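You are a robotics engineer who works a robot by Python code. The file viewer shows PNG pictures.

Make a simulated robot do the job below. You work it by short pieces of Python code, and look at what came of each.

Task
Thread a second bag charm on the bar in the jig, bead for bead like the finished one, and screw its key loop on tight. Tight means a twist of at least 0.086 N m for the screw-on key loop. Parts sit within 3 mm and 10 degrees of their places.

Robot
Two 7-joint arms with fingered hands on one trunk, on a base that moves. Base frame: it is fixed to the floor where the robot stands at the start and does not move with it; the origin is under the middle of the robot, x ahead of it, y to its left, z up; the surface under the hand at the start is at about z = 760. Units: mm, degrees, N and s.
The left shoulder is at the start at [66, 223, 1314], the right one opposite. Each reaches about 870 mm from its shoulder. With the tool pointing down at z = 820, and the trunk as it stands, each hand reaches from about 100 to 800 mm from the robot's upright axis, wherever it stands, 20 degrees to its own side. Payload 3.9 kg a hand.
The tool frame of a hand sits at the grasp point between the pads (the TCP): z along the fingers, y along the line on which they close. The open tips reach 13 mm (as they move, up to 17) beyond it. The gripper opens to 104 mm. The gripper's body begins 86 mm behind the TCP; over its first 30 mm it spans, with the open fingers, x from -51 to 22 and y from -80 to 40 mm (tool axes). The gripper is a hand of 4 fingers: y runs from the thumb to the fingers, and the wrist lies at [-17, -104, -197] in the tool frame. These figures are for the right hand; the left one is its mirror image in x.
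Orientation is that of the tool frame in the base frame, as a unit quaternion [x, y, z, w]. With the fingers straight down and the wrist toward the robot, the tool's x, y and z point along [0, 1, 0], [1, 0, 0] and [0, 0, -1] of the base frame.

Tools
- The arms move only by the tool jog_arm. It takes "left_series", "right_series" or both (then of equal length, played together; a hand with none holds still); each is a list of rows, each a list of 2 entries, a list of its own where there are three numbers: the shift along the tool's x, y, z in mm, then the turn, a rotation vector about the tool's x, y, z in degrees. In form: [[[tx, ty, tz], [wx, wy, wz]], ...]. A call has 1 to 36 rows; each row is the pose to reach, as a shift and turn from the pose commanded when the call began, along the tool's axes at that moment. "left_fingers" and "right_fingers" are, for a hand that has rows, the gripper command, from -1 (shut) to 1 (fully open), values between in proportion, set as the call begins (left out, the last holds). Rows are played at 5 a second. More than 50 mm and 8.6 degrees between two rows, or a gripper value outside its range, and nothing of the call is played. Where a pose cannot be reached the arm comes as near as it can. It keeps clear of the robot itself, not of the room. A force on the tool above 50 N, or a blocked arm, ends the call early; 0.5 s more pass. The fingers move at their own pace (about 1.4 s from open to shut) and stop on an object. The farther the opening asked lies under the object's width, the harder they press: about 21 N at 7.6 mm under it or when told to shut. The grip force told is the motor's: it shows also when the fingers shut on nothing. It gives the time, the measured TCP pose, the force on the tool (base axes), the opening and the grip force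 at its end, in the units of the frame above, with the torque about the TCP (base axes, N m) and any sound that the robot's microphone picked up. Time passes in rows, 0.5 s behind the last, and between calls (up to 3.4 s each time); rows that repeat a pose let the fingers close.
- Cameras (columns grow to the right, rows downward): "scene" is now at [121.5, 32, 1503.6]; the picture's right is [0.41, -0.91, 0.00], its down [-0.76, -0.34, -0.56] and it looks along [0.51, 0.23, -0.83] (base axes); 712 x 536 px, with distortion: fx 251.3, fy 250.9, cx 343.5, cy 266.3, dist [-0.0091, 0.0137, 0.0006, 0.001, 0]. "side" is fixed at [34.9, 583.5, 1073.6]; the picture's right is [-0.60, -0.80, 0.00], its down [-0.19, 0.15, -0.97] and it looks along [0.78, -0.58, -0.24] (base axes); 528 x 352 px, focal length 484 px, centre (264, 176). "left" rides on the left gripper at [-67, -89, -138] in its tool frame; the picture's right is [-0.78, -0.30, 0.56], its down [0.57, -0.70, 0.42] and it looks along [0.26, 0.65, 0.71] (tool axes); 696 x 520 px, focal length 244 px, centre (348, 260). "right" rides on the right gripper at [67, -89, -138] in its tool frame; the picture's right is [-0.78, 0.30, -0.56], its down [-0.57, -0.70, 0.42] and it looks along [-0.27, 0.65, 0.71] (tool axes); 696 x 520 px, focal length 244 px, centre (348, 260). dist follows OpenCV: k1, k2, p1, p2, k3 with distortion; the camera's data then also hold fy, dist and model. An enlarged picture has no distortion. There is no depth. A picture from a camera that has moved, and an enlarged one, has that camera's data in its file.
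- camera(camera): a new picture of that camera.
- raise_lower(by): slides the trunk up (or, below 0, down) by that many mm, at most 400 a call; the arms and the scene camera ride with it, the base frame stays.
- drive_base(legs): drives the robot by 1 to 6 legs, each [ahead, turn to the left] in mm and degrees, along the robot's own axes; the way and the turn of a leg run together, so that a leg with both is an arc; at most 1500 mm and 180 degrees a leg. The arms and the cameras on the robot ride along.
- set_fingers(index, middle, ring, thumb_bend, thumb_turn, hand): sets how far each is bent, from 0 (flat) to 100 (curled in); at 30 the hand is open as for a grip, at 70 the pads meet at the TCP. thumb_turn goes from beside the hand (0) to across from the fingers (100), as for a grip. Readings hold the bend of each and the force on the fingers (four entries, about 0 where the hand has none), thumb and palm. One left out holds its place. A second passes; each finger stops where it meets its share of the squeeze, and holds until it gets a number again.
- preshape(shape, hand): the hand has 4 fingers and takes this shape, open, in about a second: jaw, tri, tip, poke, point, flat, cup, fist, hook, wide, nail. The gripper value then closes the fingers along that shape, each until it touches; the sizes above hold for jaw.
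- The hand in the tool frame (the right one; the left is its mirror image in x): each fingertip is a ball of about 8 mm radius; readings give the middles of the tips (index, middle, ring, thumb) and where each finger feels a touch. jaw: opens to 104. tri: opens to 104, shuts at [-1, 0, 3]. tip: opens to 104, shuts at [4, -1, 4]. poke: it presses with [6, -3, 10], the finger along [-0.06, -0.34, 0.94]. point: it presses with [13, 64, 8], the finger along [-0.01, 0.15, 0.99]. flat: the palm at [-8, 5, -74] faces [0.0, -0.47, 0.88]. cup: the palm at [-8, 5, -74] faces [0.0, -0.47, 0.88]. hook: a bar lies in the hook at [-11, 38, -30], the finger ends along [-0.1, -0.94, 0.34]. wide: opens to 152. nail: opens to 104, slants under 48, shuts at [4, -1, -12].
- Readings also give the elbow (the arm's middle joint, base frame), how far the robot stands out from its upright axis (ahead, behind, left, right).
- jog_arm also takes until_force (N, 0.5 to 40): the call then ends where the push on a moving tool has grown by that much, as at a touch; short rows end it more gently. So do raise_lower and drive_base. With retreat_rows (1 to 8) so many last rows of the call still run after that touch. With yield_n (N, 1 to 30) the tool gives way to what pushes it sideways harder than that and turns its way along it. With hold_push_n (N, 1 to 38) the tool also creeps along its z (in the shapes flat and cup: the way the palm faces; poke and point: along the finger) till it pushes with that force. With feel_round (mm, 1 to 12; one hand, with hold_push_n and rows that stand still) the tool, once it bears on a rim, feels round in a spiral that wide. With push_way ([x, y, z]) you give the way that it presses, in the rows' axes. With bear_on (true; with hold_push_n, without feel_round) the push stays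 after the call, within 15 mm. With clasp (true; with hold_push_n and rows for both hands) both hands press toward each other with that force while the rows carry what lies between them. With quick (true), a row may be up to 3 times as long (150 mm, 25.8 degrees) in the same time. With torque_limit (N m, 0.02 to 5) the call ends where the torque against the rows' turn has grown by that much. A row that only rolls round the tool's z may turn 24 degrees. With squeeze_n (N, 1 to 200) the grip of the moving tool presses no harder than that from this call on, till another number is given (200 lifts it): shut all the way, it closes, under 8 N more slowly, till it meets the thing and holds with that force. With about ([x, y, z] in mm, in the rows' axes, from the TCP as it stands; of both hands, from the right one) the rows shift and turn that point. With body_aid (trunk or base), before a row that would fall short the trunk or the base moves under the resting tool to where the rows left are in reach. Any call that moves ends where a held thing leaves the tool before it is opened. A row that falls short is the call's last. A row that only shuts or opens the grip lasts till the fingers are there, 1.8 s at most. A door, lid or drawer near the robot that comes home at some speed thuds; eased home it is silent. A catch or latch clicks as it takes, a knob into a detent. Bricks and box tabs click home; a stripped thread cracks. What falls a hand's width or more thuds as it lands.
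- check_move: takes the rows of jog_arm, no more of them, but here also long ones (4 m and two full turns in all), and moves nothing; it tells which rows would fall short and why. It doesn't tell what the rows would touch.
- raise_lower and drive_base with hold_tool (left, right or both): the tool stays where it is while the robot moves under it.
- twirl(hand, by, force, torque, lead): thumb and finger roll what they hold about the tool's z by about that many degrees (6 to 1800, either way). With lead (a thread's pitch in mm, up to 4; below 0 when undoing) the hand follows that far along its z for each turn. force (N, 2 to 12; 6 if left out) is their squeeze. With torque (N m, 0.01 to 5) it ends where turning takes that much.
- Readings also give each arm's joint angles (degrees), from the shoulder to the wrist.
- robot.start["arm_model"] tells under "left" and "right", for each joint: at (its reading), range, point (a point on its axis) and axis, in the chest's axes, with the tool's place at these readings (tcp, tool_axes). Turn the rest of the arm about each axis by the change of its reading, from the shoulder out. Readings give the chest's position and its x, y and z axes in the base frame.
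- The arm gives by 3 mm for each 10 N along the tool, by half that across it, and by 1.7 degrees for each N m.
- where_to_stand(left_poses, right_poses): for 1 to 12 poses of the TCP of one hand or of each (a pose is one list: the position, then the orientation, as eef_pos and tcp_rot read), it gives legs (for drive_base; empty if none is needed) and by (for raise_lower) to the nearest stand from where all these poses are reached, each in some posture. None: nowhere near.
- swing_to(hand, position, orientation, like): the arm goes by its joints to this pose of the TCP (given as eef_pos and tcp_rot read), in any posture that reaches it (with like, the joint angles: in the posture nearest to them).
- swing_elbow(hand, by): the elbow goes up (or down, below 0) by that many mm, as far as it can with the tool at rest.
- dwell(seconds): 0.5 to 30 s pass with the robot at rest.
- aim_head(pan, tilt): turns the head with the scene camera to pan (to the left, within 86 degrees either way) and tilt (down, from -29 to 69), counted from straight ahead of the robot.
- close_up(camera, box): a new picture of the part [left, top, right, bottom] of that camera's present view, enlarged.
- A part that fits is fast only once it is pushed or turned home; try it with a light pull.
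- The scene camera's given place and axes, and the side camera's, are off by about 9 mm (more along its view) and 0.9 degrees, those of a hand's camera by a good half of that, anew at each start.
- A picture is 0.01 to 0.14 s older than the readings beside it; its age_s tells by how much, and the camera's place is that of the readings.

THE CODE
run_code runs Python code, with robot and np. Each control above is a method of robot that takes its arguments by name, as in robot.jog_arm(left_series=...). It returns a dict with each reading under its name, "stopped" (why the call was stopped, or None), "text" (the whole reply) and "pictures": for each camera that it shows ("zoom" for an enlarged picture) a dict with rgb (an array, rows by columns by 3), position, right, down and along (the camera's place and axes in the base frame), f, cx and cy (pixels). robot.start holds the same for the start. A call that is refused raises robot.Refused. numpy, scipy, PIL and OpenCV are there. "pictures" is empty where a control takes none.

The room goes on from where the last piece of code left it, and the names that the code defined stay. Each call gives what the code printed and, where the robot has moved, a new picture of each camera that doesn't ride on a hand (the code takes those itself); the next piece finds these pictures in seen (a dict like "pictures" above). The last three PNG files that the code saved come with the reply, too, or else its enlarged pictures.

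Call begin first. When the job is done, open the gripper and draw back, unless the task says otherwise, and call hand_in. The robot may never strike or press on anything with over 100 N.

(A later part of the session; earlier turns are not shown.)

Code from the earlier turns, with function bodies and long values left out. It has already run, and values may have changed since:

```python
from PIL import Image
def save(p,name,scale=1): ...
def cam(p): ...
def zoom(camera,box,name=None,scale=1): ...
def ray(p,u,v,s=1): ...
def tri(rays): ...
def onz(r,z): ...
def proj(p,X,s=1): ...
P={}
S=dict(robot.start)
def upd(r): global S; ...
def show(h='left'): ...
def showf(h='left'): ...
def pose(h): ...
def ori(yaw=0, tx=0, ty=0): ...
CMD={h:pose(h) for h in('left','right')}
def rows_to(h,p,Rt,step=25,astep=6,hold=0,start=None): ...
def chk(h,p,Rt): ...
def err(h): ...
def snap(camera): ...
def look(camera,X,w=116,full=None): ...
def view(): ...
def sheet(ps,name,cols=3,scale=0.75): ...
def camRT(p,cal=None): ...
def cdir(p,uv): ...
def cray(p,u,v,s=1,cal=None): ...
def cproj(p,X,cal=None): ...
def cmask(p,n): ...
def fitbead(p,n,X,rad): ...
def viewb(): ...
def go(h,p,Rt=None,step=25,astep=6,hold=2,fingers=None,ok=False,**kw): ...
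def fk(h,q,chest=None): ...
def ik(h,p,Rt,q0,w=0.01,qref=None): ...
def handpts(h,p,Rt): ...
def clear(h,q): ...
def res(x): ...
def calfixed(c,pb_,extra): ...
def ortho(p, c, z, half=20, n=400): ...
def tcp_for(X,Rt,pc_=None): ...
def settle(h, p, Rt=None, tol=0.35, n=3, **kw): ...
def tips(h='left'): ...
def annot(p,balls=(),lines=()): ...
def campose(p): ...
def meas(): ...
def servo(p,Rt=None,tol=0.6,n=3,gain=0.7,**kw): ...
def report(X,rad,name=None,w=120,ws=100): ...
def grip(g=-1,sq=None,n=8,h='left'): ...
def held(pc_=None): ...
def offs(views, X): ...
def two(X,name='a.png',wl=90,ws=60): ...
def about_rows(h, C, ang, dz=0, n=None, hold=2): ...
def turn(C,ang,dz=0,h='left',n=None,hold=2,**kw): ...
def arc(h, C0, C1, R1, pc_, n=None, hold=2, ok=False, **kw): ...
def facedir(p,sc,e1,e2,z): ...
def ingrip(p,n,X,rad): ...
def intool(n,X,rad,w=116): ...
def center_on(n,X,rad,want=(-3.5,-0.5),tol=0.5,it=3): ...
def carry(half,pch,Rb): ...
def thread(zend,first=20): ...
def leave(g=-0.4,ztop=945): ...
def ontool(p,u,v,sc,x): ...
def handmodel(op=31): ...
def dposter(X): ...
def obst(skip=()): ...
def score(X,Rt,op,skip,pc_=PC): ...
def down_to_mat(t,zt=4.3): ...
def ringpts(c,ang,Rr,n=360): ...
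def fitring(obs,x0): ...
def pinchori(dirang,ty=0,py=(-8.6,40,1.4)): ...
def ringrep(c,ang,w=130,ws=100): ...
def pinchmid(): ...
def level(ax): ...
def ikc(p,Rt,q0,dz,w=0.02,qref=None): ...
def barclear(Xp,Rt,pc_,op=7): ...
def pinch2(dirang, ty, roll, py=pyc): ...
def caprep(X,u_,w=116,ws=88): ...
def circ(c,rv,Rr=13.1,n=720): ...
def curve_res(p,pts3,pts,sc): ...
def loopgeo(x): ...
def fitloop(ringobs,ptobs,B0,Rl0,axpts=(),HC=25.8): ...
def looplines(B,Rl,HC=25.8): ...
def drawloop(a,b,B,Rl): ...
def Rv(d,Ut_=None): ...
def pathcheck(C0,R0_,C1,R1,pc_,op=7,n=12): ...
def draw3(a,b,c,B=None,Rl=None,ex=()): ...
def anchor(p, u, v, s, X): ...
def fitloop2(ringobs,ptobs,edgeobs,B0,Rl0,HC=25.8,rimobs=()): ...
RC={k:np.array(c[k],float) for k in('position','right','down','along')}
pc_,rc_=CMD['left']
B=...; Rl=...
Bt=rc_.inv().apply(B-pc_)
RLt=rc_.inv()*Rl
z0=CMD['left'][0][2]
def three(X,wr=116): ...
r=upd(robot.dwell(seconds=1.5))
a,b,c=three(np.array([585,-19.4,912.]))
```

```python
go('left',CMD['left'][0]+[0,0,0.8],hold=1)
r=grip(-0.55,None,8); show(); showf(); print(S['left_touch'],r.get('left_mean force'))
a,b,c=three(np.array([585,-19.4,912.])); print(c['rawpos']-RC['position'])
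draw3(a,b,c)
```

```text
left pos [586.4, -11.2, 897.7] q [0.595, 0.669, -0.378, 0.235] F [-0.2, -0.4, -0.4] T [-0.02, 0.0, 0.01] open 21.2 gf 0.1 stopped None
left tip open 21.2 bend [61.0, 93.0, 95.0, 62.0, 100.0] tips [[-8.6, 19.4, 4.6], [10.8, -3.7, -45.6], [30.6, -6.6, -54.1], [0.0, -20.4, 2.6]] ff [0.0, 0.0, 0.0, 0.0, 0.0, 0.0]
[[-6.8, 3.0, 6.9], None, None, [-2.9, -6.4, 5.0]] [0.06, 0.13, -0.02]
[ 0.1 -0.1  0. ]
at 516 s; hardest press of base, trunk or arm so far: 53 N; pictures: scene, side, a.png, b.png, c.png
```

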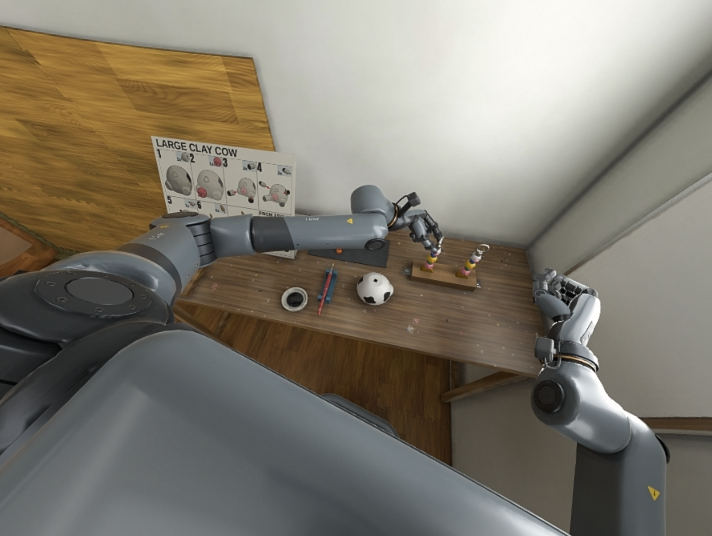

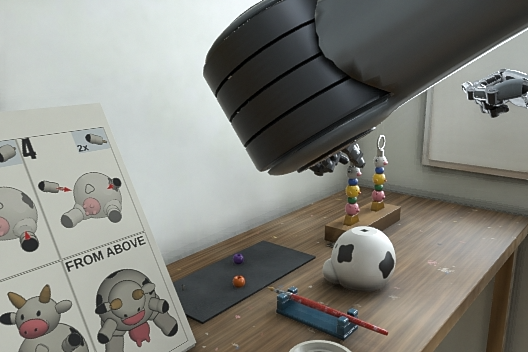

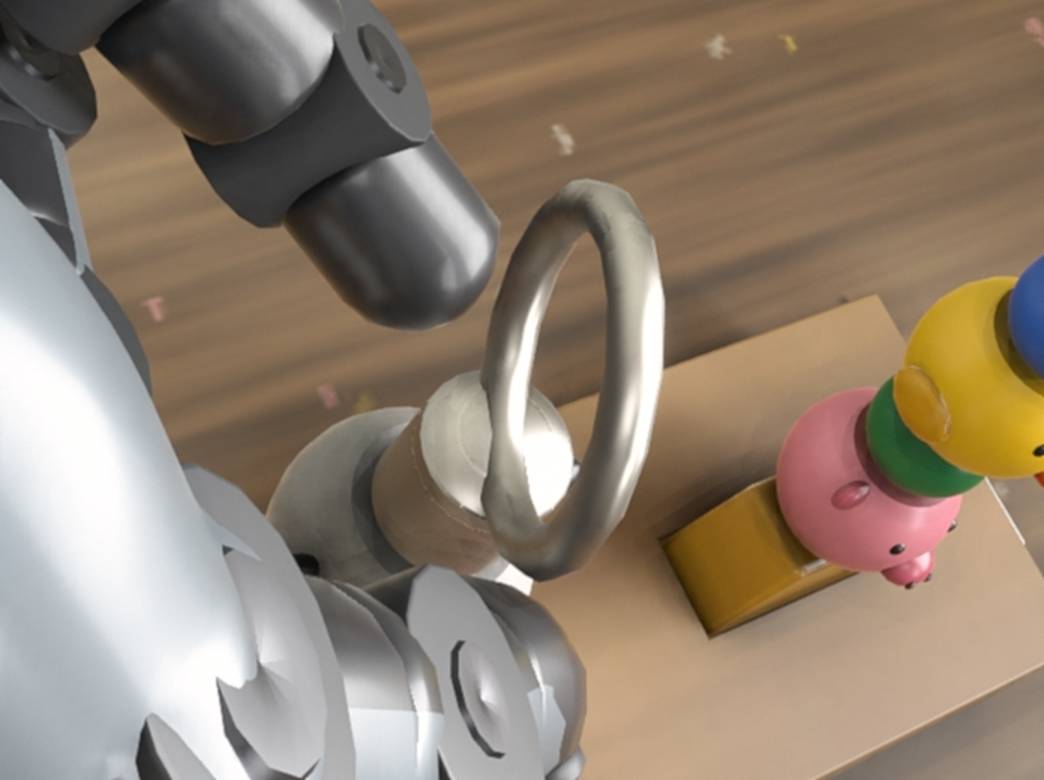

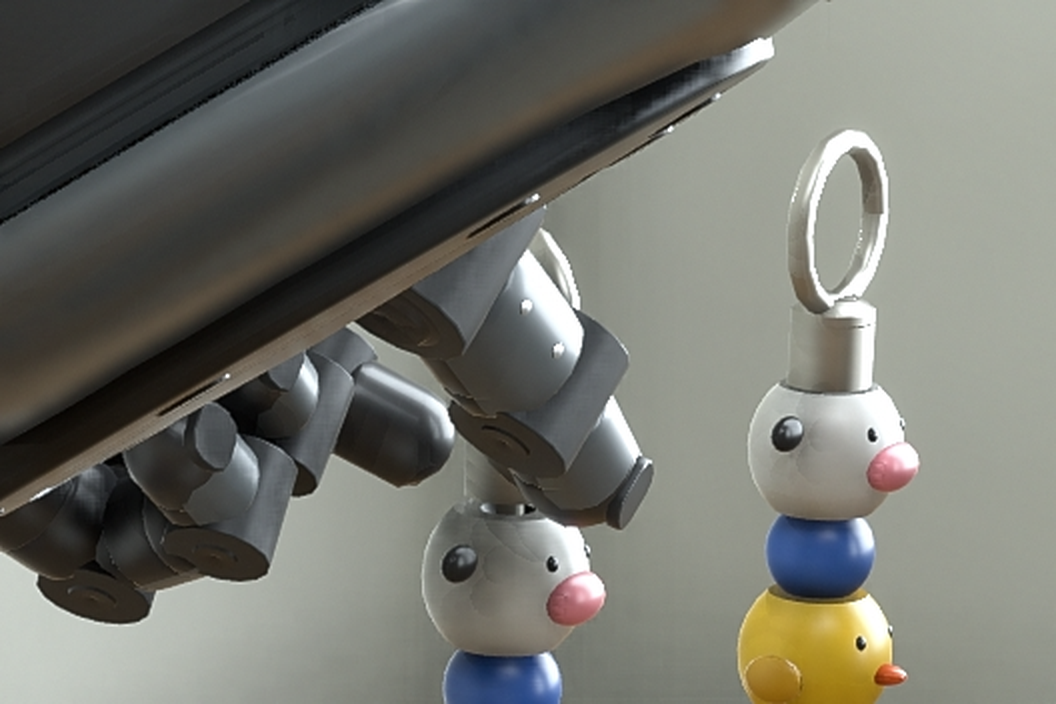

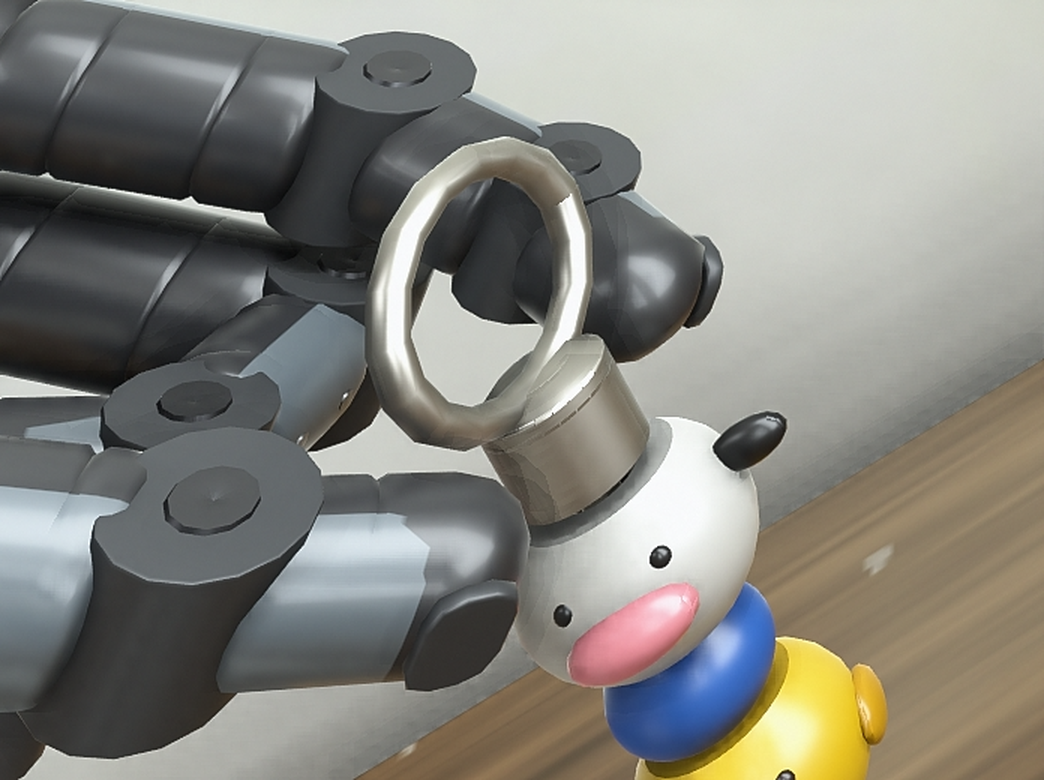

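```python
p0,r0=CMD['left']; T=p0+r0.apply(S['left_fingertips']); d=T[0]-T[3]; az=np.arctan2(d[1],d[0]); v=np.array([-np.sin(az),np.cos(az),0]); print(np.degrees(az),v,T)
go('left',p0+v*15+[0,0,2],step=2.5,hold=0,until_force=2.5)
go('left',p0+v*45+[0,0,25],step=6,hold=0,until_force=2.5)
go('left',p0+v*45+[0,0,90],step=15,hold=2)
a,b,c=three(np.array([585,-19.4,912.])); print(c['rawpos']-RC['position'],S['left_elbow'])
draw3(a,b,c)
```

```text
-9.518602202111946 [0.17 0.99 0.  ] [[605.55 -21.12 896.99]
 [586.39  30.21 917.7 ]
 [581.16  49.13 908.36]
 [565.5  -14.4  900.61]]
[ 0.1 -0.1 -0.1] [257.4, 430.3, 1120.9]
at 521 s; hardest press of base, trunk or arm so far: 53 N; pictures: scene, side, a.png, b.png, c.png
```

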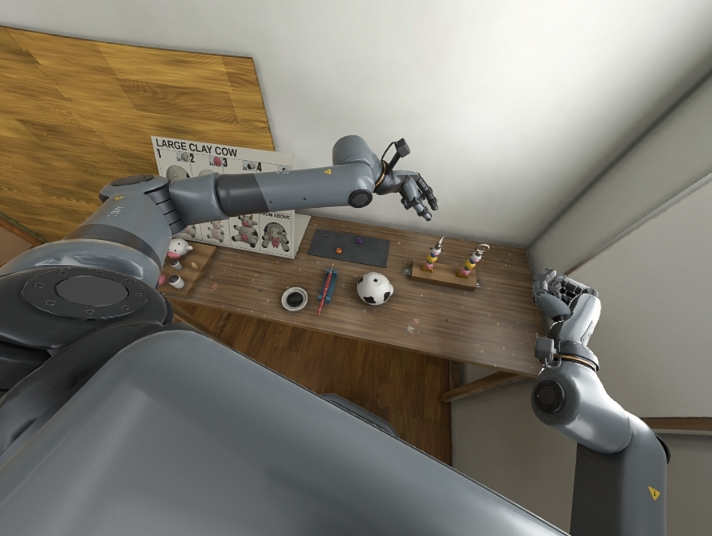

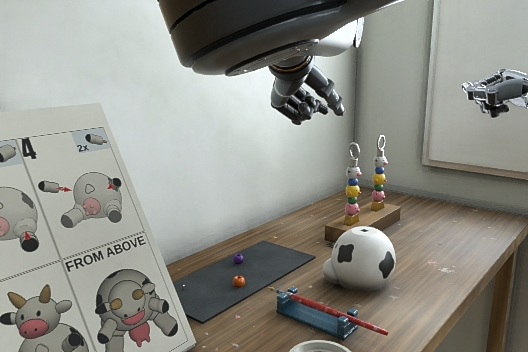

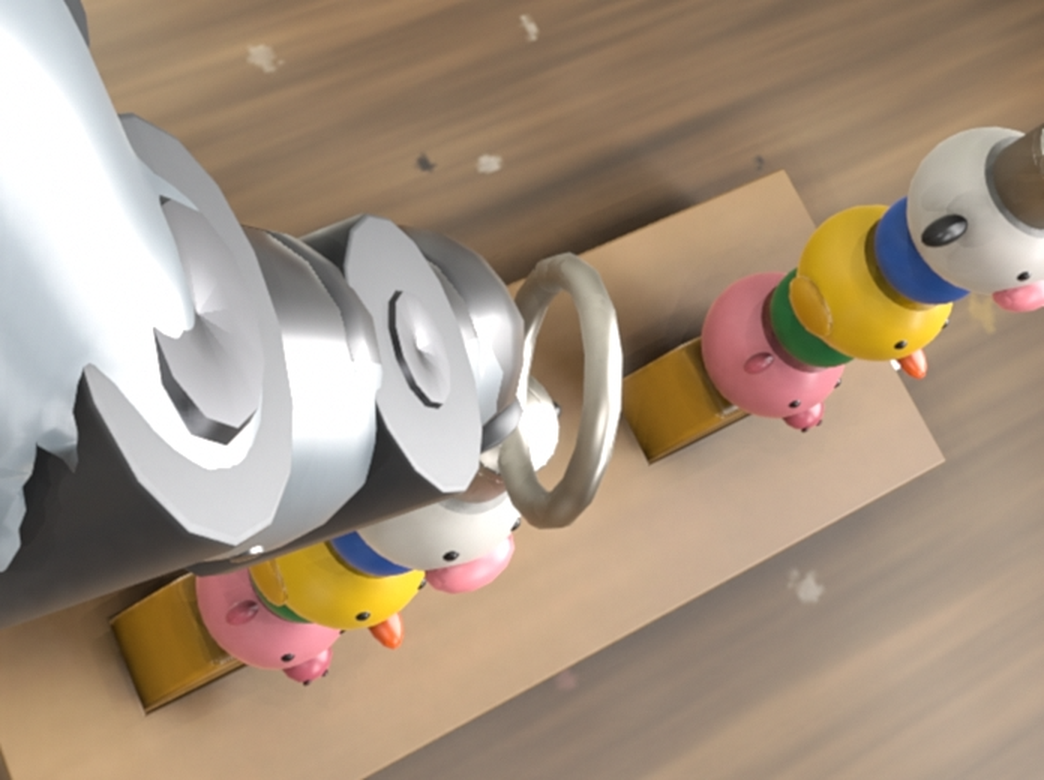

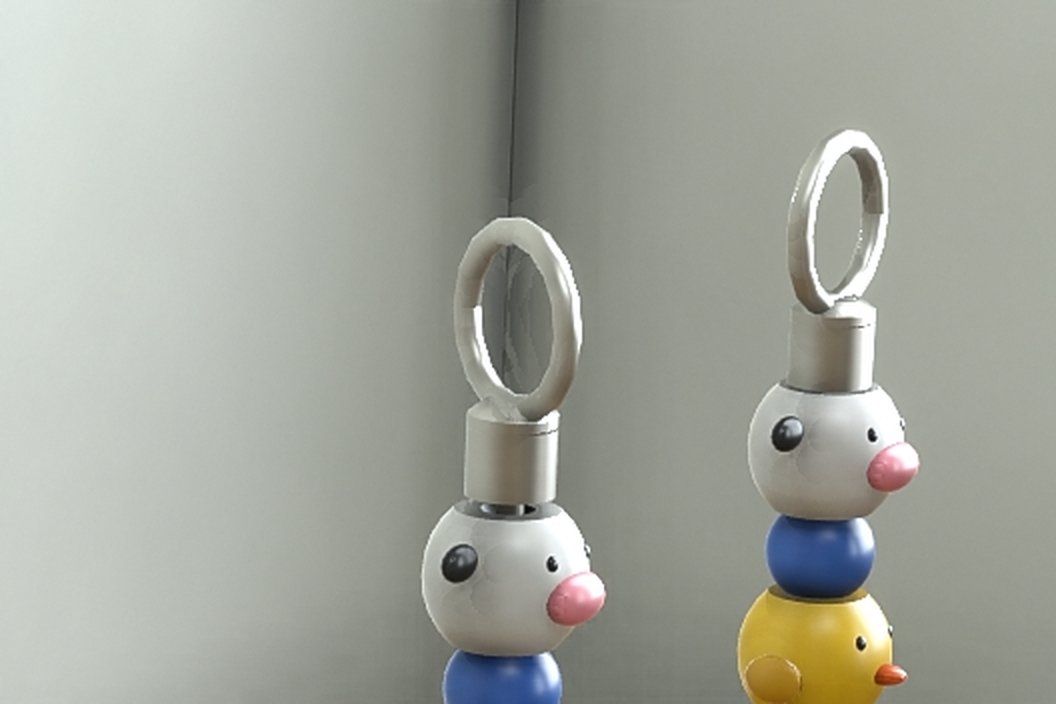

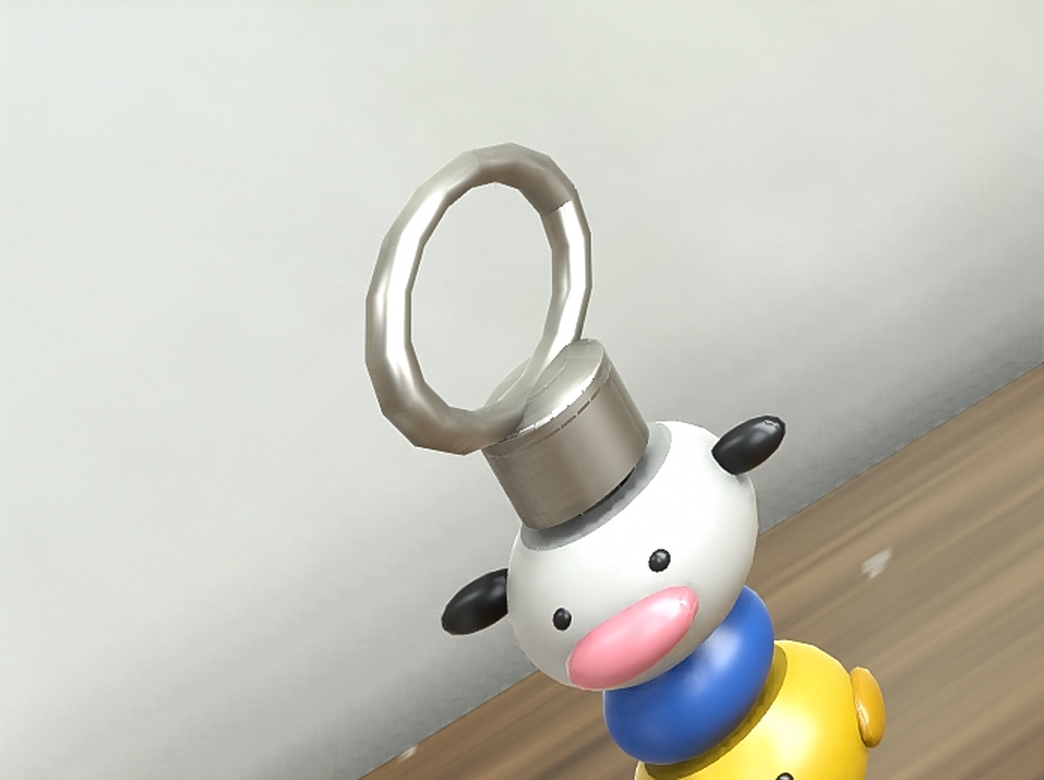

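```python
B,Rl,sh=fitloop2([(c,1.5,[(500,163),(445,182),(405,240),(388,305),(393,380),(425,425),(460,432),(560,320),(572,265),(563,205),(535,172)]),(b,2,[(515,232),(480,250),(465,300),(472,355),(540,405),(565,365),(570,315),(558,265)])],[],[(c,1.5,[(612,360),(646,424),(487,460),(520,520)]),(b,2,[(466,430),(464,490),(559,430),(557,490)])],np.array([585,-19.4,893.]),Rl,rimobs=[(c,1.5,[(545,527),(595,503),(635,466)]),(b,2,[(510,504)])])
xr=Rl.apply([1,0,0]); print('ring az',np.degrees(np.arctan2(xr[1],xr[0])))
draw3(a,b,c,B,Rl)
PCs=np.array([-4,-1,3.3])
for dz in(-100,-30,50):
  q=np.array(S['left_joint angles'])
  for d in(0,30,60,75,90,105,120,0,-30,-60,-75,-90,-105,-120):
    if d==0: q=np.array([30,40,-45,100,30,-50,60.])
    Rt=pinchori(d,0); Xb=np.array([585,-19.4,918.]); p=tcp_for(Xb,Rt,PCs)
    q,e,pts=ikc(p,Rt,q,dz)
    print(dz,d,barclear(Xb,Rt,PCs,13),'err %.1f'%e,np.round(q),'elbow',np.round(pts[3]),'wrist',np.round(pts[5]))
```

```text
res [ 0.29  0.    0.11  0.1  -0.13 -0.12  0.25  0.58 -0.   -0.33 -0.1  -0.91 -0.22  0.07  0.06  0.07 -0.04  0.03  0.06 -0.36 -0.36 -0.24 -0.13 -0.11 -0.29 -0.32
 -0.12 -0.22 -0.3  -0.16 -0.02  0.    0.    0.  ] left cam shift [0. 0. 0.]
B [584.52 -18.68 892.2 ] axis [-0.0024, -0.0044, 1.0] tilt 0.28517425999933704
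ring az 166.38564392783263
-100 0 {'wall': 120, 'charm': 68, 'own': 18.3} err 0.0 [ 46.  21. -58.  99.  12. -94.  79.] elbow [ 303.  273. 1035.] wrist [ 473.  -21. 1114.]
-100 30 {'wall': 119, 'charm': 65, 'own': 18.3} err 0.0 [  62.   20.  -71.   91.   30. -108.  116.] elbow [ 349.  244. 1098.] wrist [ 489.  -77. 1114.]
-100 60 {'wall': 126, 'charm': 55, 'own': 18.3} err 0.0 [  84.   16.  -88.   77.   67. -108.  150.] elbow [ 377.  191. 1190.] wrist [ 530. -117. 1114.]
-100 75 {'wall': 107, 'charm': 52, 'own': 18.3} err 0.0 [  89.   11.  -92.   67.   81. -108.  160.] elbow [ 374.  159. 1207.] wrist [ 557. -128. 1114.]
-100 90 {'wall': 80, 'charm': 49, 'own': 18.3} err 0.1 [ 101.    2. -110.   52.  110. -101.  165.] elbow [ 358.  104. 1243.] wrist [ 586. -132. 1114.]
-100 105 {'wall': 57, 'charm': 49, 'own': 18.3} err 0.0 [  99.  -11. -124.   28.  129. -105.  165.] elbow [ 333.   59. 1212.] wrist [ 615. -127. 1114.]
-100 120 {'wall': 39, 'charm': 50, 'own': 18.3} err 19.8 [  96.  -16. -140.   13.  150. -108.  165.] elbow [ 324.   50. 1185.] wrist [ 633. -102. 1121.]
-100 0 {'wall': 120, 'charm': 68, 'own': 18.3} err 0.0 [ 46.  21. -58.  99.  12. -94.  79.] elbow [ 303.  273. 1035.] wrist [ 473.  -21. 1114.]
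-100 -30 {'wall': 107, 'charm': 56, 'own': 18.3} err 0.0 [ 45.  31. -56. 105.  24. -74.  54.] elbow [ 297.  322. 1049.] wrist [ 487.   36. 1114.]
-100 -60 {'wall': 101, 'charm': 46, 'own': 18.3} err 0.0 [ 47.  36. -53. 103.  48. -61.  18.] elbow [ 302.  343. 1070.] wrist [ 528.   77. 1114.]
-100 -75 {'wall': 103, 'charm': 46, 'own': 18.3} err 0.0 [ 49.  36. -51.  99.  63. -60.  -3.] elbow [ 310.  340. 1080.] wrist [ 555.   89. 1114.]
-100 -90 {'wall': 97, 'charm': 46, 'own': 18.3} err 0.0 [ 52.  34. -49.  92.  77. -64. -24.] elbow [ 321.  327. 1087.] wrist [ 584.   93. 1114.]
-100 -105 {'wall': 69, 'charm': 43, 'own': 18.3} err 0.0 [ 55.  30. -47.  83.  87. -72. -44.] elbow [ 334.  305. 1095.] wrist [ 613.   89. 1114.]
-100 -120 {'wall': 45, 'charm': 41, 'own': 18.3} err 0.0 [ 60.  25. -46.  72.  93. -81. -61.] elbow [ 348.  277. 1107.] wrist [ 640.   78. 1114.]
-30 0 {'wall': 120, 'charm': 68, 'own': 18.3} err 0.0 [ 40.  19. -61.  92.   6. -86.  81.] elbow [ 282.  269. 1081.] wrist [ 473.  -21. 1114.]
-30 30 {'wall': 119, 'charm': 65, 'own': 18.3} err 0.0 [  43.    7.  -58.   78.    2. -103.  102.] elbow [ 286.  204. 1081.] wrist [ 489.  -77. 1114.]
-30 60 {'wall': 126, 'charm': 55, 'own': 18.3} err 9.3 [  42.  -16.  -33.   54.  -23. -108.  112.] elbow [ 257.  104. 1087.] wrist [ 527. -111. 1111.]
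-30 75 {'wall': 107, 'charm': 52, 'own': 18.3} err 17.8 [  71.  -16.  -64.   23.   36. -108.  138.] elbow [ 308.   65. 1183.] wrist [ 580. -143. 1105.]
-30 90 {'wall': 80, 'charm': 49, 'own': 18.3} err 4.7 [  77.  -16.  -77.   19.   60. -108.  152.] elbow [ 311.   57. 1201.] wrist [ 592. -135. 1112.]
-30 105 {'wall': 57, 'charm': 49, 'own': 18.3} err 7.3 [  82.  -14.  -94.   19.   88. -106.  165.] elbow [ 320.   61. 1216.] wrist [ 606. -121. 1118.]
-30 120 {'wall': 39, 'charm': 50, 'own': 18.3} err 28.3 [  89.  -16. -140.   14.  147. -101.  165.] elbow [ 322.   58. 1227.] wrist [ 626.  -87. 1129.]
-30 0 {'wall': 120, 'charm': 68, 'own': 18.3} err 0.0 [ 40.  19. -61.  92.   6. -86.  81.] elbow [ 282.  269. 1081.] wrist [ 473.  -21. 1114.]
-30 -30 {'wall': 107, 'charm': 56, 'own': 18.3} err 0.0 [ 41.  30. -61.  98.  19. -65.  56.] elbow [ 284.  320. 1102.] wrist [ 487.   36. 1114.]
-30 -60 {'wall': 101, 'charm': 46, 'own': 18.3} err 0.0 [ 46.  36. -62.  97.  45. -50.  20.] elbow [ 298.  343. 1134.] wrist [ 528.   77. 1114.]
-30 -75 {'wall': 103, 'charm': 46, 'own': 18.3} err 0.0 [ 50.  36. -61.  93.  63. -49.  -4.] elbow [ 309.  339. 1147.] wrist [ 555.   89. 1114.]
-30 -90 {'wall': 97, 'charm': 46, 'own': 18.3} err 0.0 [ 52.  34. -58.  86.  79. -54. -28.] elbow [ 320.  324. 1152.] wrist [ 584.   93. 1114.]
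-30 -105 {'wall': 69, 'charm': 43, 'own': 18.3} err 0.0 [ 55.  29. -55.  76.  90. -63. -50.] elbow [ 332.  299. 1157.] wrist [ 613.   89. 1114.]
-30 -120 {'wall': 45, 'charm': 41, 'own': 18.3} err 0.0 [ 59.  23. -53.  65.  96. -73. -68.] elbow [ 346.  266. 1167.] wrist [ 640.   78. 1114.]
50 0 {'wall': 120, 'charm': 68, 'own': 18.3} err 0.0 [ 36.  16. -64.  80.   0. -75.  84.] elbow [ 264.  256. 1142.] wrist [ 473.  -21. 1114.]
50 30 {'wall': 119, 'charm': 65, 'own': 18.3} err 0.0 [ 39.   3. -60.  66.  -2. -92. 105.] elbow [ 267.  189. 1145.] wrist [ 489.  -77. 1114.]
50 60 {'wall': 126, 'charm': 55, 'own': 18.3} err 0.0 [  48.  -11.  -54.   42.    3. -101.  127.] elbow [ 279.  115. 1181.] wrist [ 530. -117. 1114.]
50 75 {'wall': 107, 'charm': 52, 'own': 18.3} err 0.2 [ 63. -16. -70.  23.  35. -98. 142.] elbow [ 295.   74. 1231.] wrist [ 557. -128. 1114.]
50 90 {'wall': 80, 'charm': 49, 'own': 18.3} err 11.5 [  75.  -16. -108.   21.   88.  -94.  157.] elbow [ 307.   66. 1261.] wrist [ 572. -121. 1121.]
50 105 {'wall': 57, 'charm': 49, 'own': 18.3} err 23.9 [  75.  -16. -101.   17.   89.  -96.  165.] elbow [ 307.   64. 1262.] wrist [ 586. -106. 1129.]
50 120 {'wall': 39, 'charm': 50, 'own': 18.3} err 42.6 [  69.  -16.  -51.   13.   45. -100.  165.] elbow [ 310.   68. 1262.] wrist [ 608.  -72. 1139.]
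50 0 {'wall': 120, 'charm': 68, 'own': 18.3} err 0.0 [ 36.  16. -64.  80.   0. -75.  84.] elbow [ 264.  256. 1142.] wrist [ 473.  -21. 1114.]
50 -30 {'wall': 107, 'charm': 56, 'own': 18.3} err 0.0 [ 39.  27. -68.  87.  13. -55.  60.] elbow [ 275.  307. 1167.] wrist [ 487.   36. 1114.]
50 -60 {'wall': 101, 'charm': 46, 'own': 18.3} err 0.0 [ 49.  34. -75.  86.  43. -36.  25.] elbow [ 305.  330. 1214.] wrist [ 528.   77. 1114.]
50 -75 {'wall': 103, 'charm': 46, 'own': 18.3} err 0.0 [ 53.  34. -75.  83.  67. -34.  -5.] elbow [ 319.  324. 1231.] wrist [ 555.   89. 1114.]
50 -90 {'wall': 97, 'charm': 46, 'own': 18.3} err 0.0 [ 54.  30. -69.  75.  86. -43. -36.] elbow [ 325.  304. 1228.] wrist [ 584.   93. 1114.]
50 -105 {'wall': 69, 'charm': 43, 'own': 18.3} err 0.0 [ 56.  24. -63.  63.  96. -55. -60.] elbow [ 334.  273. 1228.] wrist [ 613.   89. 1114.]
50 -120 {'wall': 45, 'charm': 41, 'own': 18.3} err 0.0 [ 60.  16. -60.  48. 101. -67. -80.] elbow [ 345.  227. 1237.] wrist [ 640.   78. 1114.]
at 521 s; hardest press of base, trunk or arm so far: 53 N; pictures: a.png, b.png, c.png
```

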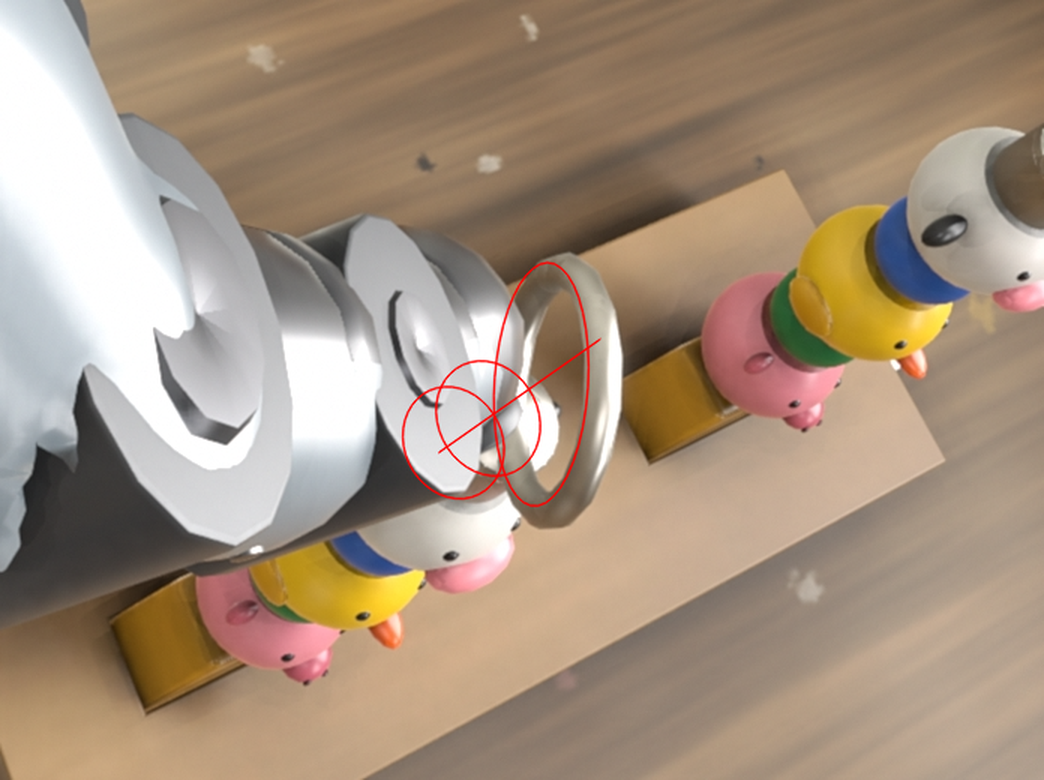

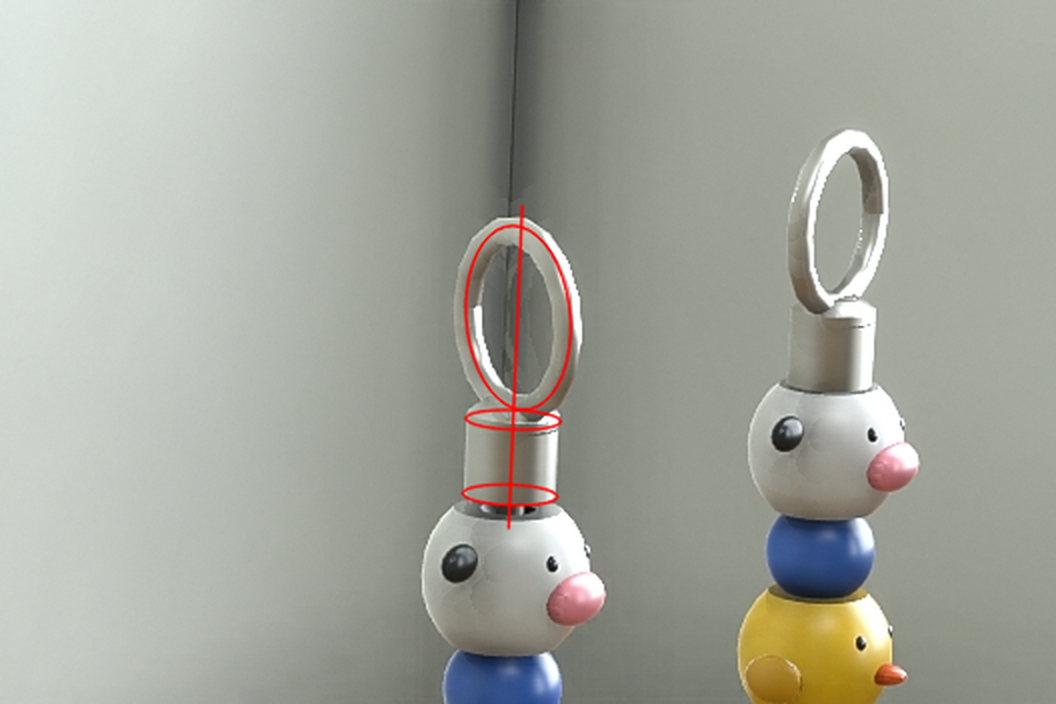

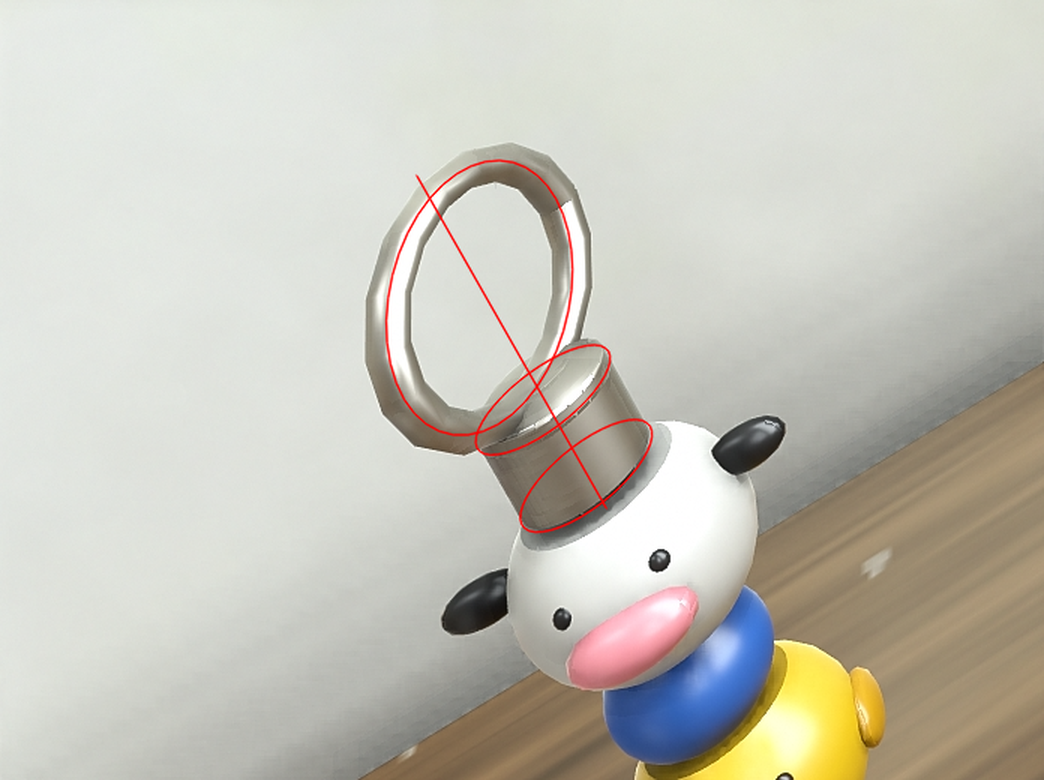

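```python
AX=np.array([584.7,-19.0,918.])
C0=CMD['left'][0]+CMD['left'][1].apply(PCs)
print(pathcheck(C0,CMD['left'][1],AX+[0,0,55],pinchori(20,0),PCs,22))
chk('left',tcp_for(AX+[0,0,55],pinchori(20,0),PCs),pinchori(20,0))
arc('left',None,AX+[0,0,55],pinchori(20,0),PCs,n=14,hold=0); print(S['left_joint angles'],S['left_elbow'])
chk('left',tcp_for(AX,pinchori(40,0),PCs),pinchori(40,0))
arc('left',None,AX+[0,0,28],pinchori(40,0),PCs,n=8,hold=3); show(); showf(); print(S['left_joint angles'],S['left_elbow'])
a,b,c=three(np.array([585,-19.4,920.])); print(c['rawpos']-RC['position'])
draw3(a,b,c)
```

```text
{'poster': 195.1, 'wall': 74.5, 'ball': 175.5, 'z': 962.0, 'charm': 84.0, 'own': 72.9}
every row is in reach
left fingertips at the last pose, as now bent (base frame): [[605.0, -11.0, 972.0], [573.0, -8.0, 1023.0], [560.0, 7.0, 1030.0], [567.0, -25.0, 973.0]]
[71.9, 29.0, -74.5, 100.3, 40.4, -103.2, 113.0] [367.7, 274.6, 1156.2]
every row is in reach
left fingertips at the last pose, as now bent (base frame): [[601.0, -5.0, 918.0], [570.0, -13.0, 968.0], [553.0, -4.0, 975.0], [571.0, -31.0, 918.0]]
left pos [583.2, -15.5, 949.8] q [0.322, 0.946, 0.012, 0.01] F [-0.2, -0.4, 0.2] T [0.01, 0.01, 0.03] open 21.2 gf 0.1 stopped None
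left tip open 21.2 bend [61.0, 93.0, 95.0, 62.0, 100.0] tips [[-8.6, 19.4, 4.6], [10.8, -3.7, -45.6], [30.6, -6.6, -54.1], [0.0, -20.4, 2.6]] ff [0.0, 0.1, 0.1, 0.0, 0.0, 0.0]
[74.9, 21.8, -77.9, 89.7, 48.3, -109.8, 131.1] [370.6, 237.1, 1158.2]
[0.  0.  0.1]
at 527 s; hardest press of base, trunk or arm so far: 53 N; pictures: scene, side, a.png, b.png, c.png
```

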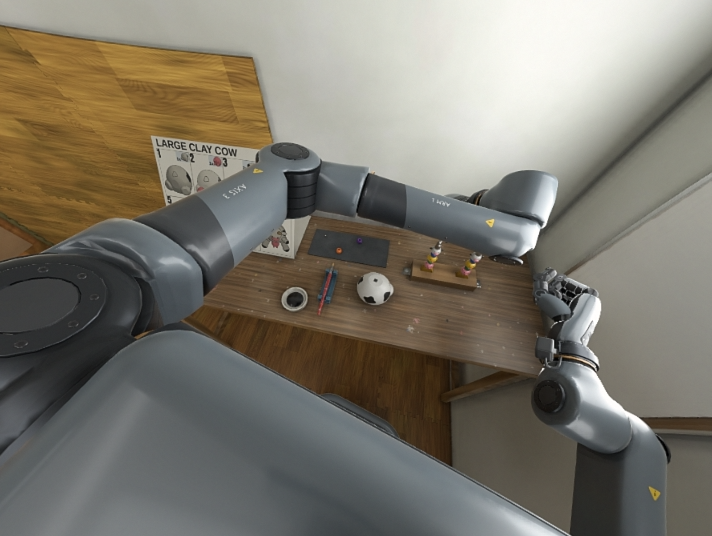

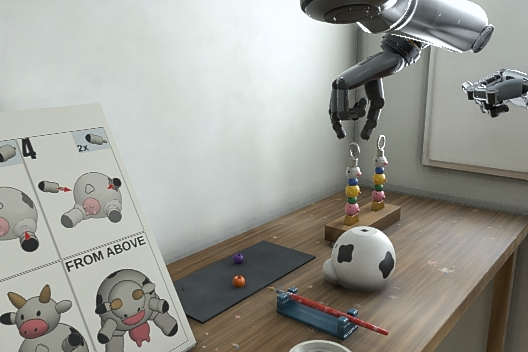

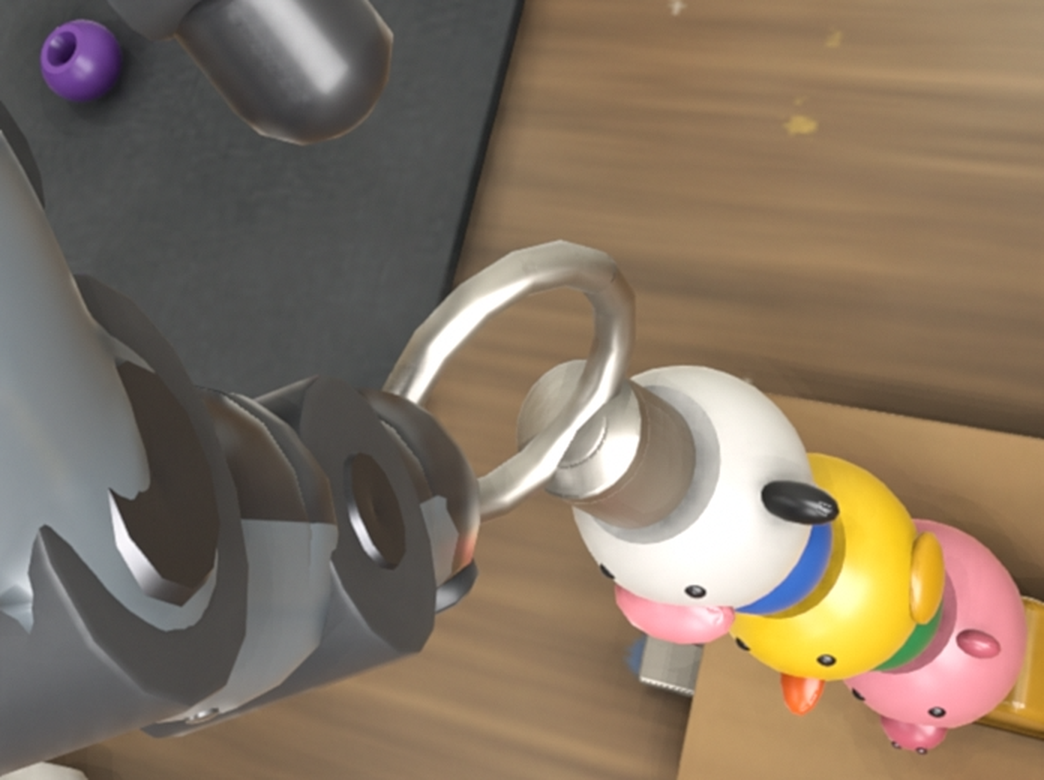

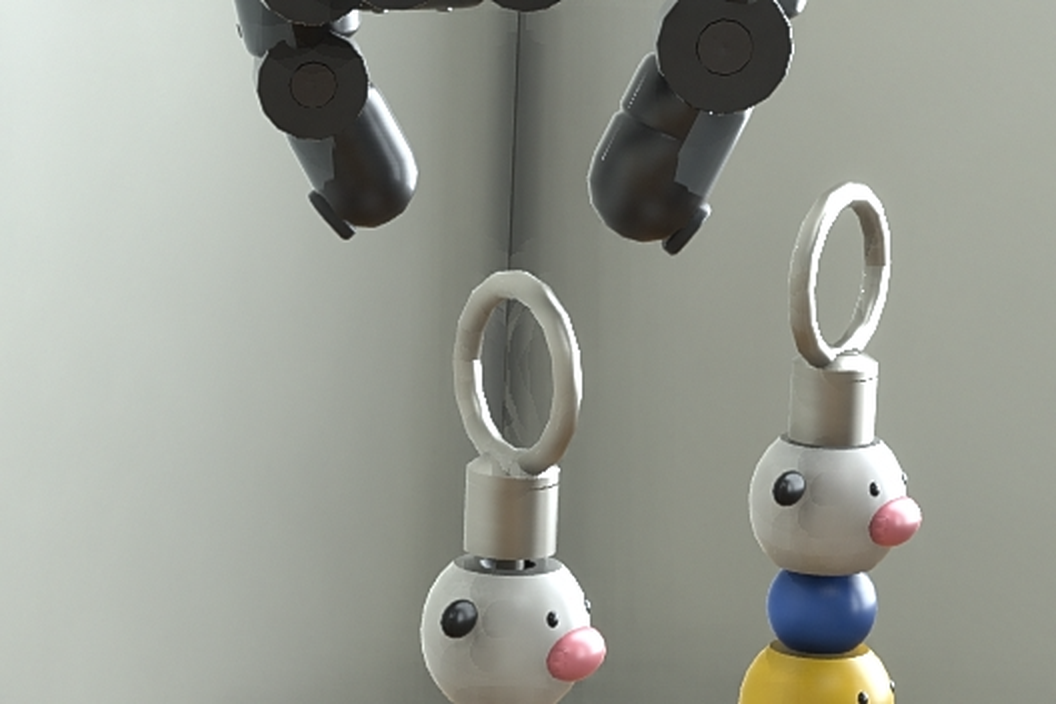

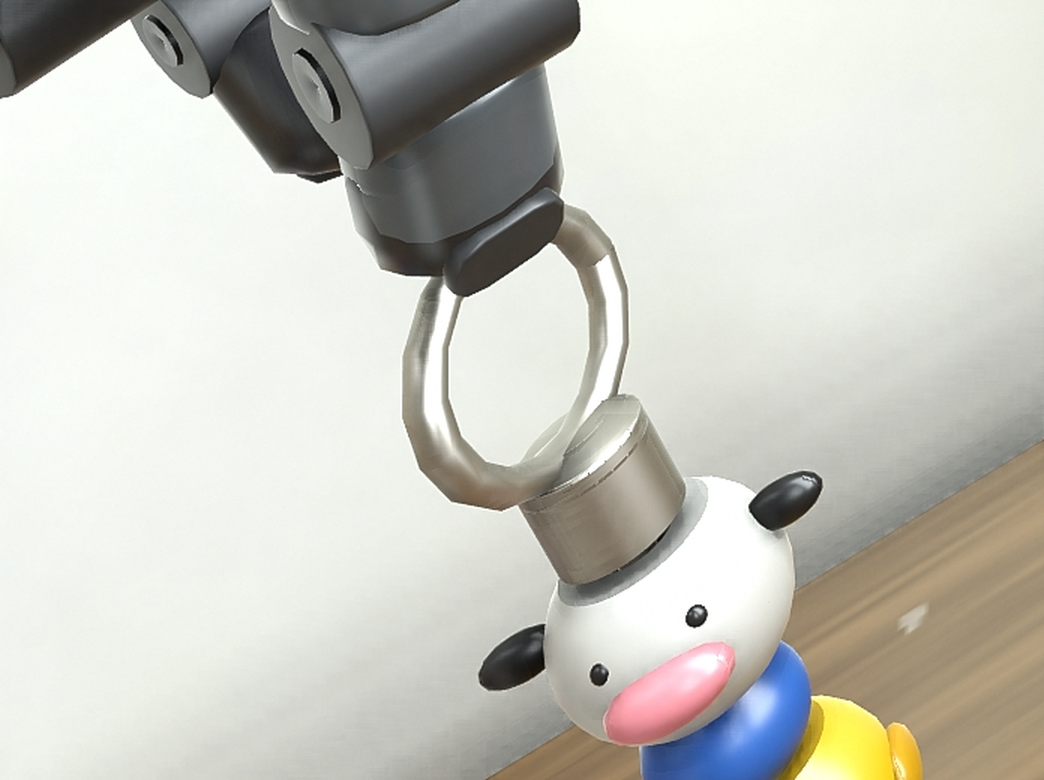

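```python
PCs=np.array([-4.2,-0.6,3.5])
AXc=AX+[-1.0,-1.0,0]
arc('left',None,AXc,pinchori(40,0),PCs,n=10,hold=2,until_force=2)
r=grip(-0.70,4,6); show(); showf(); print(r.get('left_touch'))
def rep(X=np.array([585,-19.4,912.]),balls=True):
    a,b,c=three(X); hp,hr=campose(a); T=hp+hr.apply(S['left_fingertips']); print('tips',T[0],T[3],'mid',(T[0]+T[3])/2,'dir',np.degrees(np.arctan2(*(T[0]-T[3])[[1,0]])).round(1),'rshift',c['rawpos']-RC['position'])
    for p,n,s in((a,'a.png',1.5),(b,'b.png',2),(c,'c.png',1.5)):
        im=Image.fromarray(annot(p,[],[])); im.resize((int(im.width*s),int(im.height*s)),Image.LANCZOS).save(n)
    return a,b,c
a,b,c=rep()
```

```text
left pos [580.5, -17.9, 921.9] q [0.322, 0.946, 0.013, 0.01] F [-0.2, -0.5, 0.0] T [0.01, -0.03, 0.02] open 14.9 gf 0.1 stopped None
left tip open 14.9 bend [65.0, 93.0, 95.0, 65.0, 100.0] tips [[-8.3, 14.3, 4.6], [10.8, -3.7, -45.6], [30.6, -6.6, -54.1], [0.3, -17.0, 2.4]] ff [0.0, 0.0, 0.2, 0.1, 0.0, 0.0]
None
tips [596.85  -9.71 917.65] [570.85 -29.23 918.84] mid [583.85 -19.47 918.25] dir 36.9 rshift [ 0.1 -0.1  0. ]
at 531 s; hardest press of base, trunk or arm so far: 53 N; pictures: scene, side, a.png, b.png, c.png
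```

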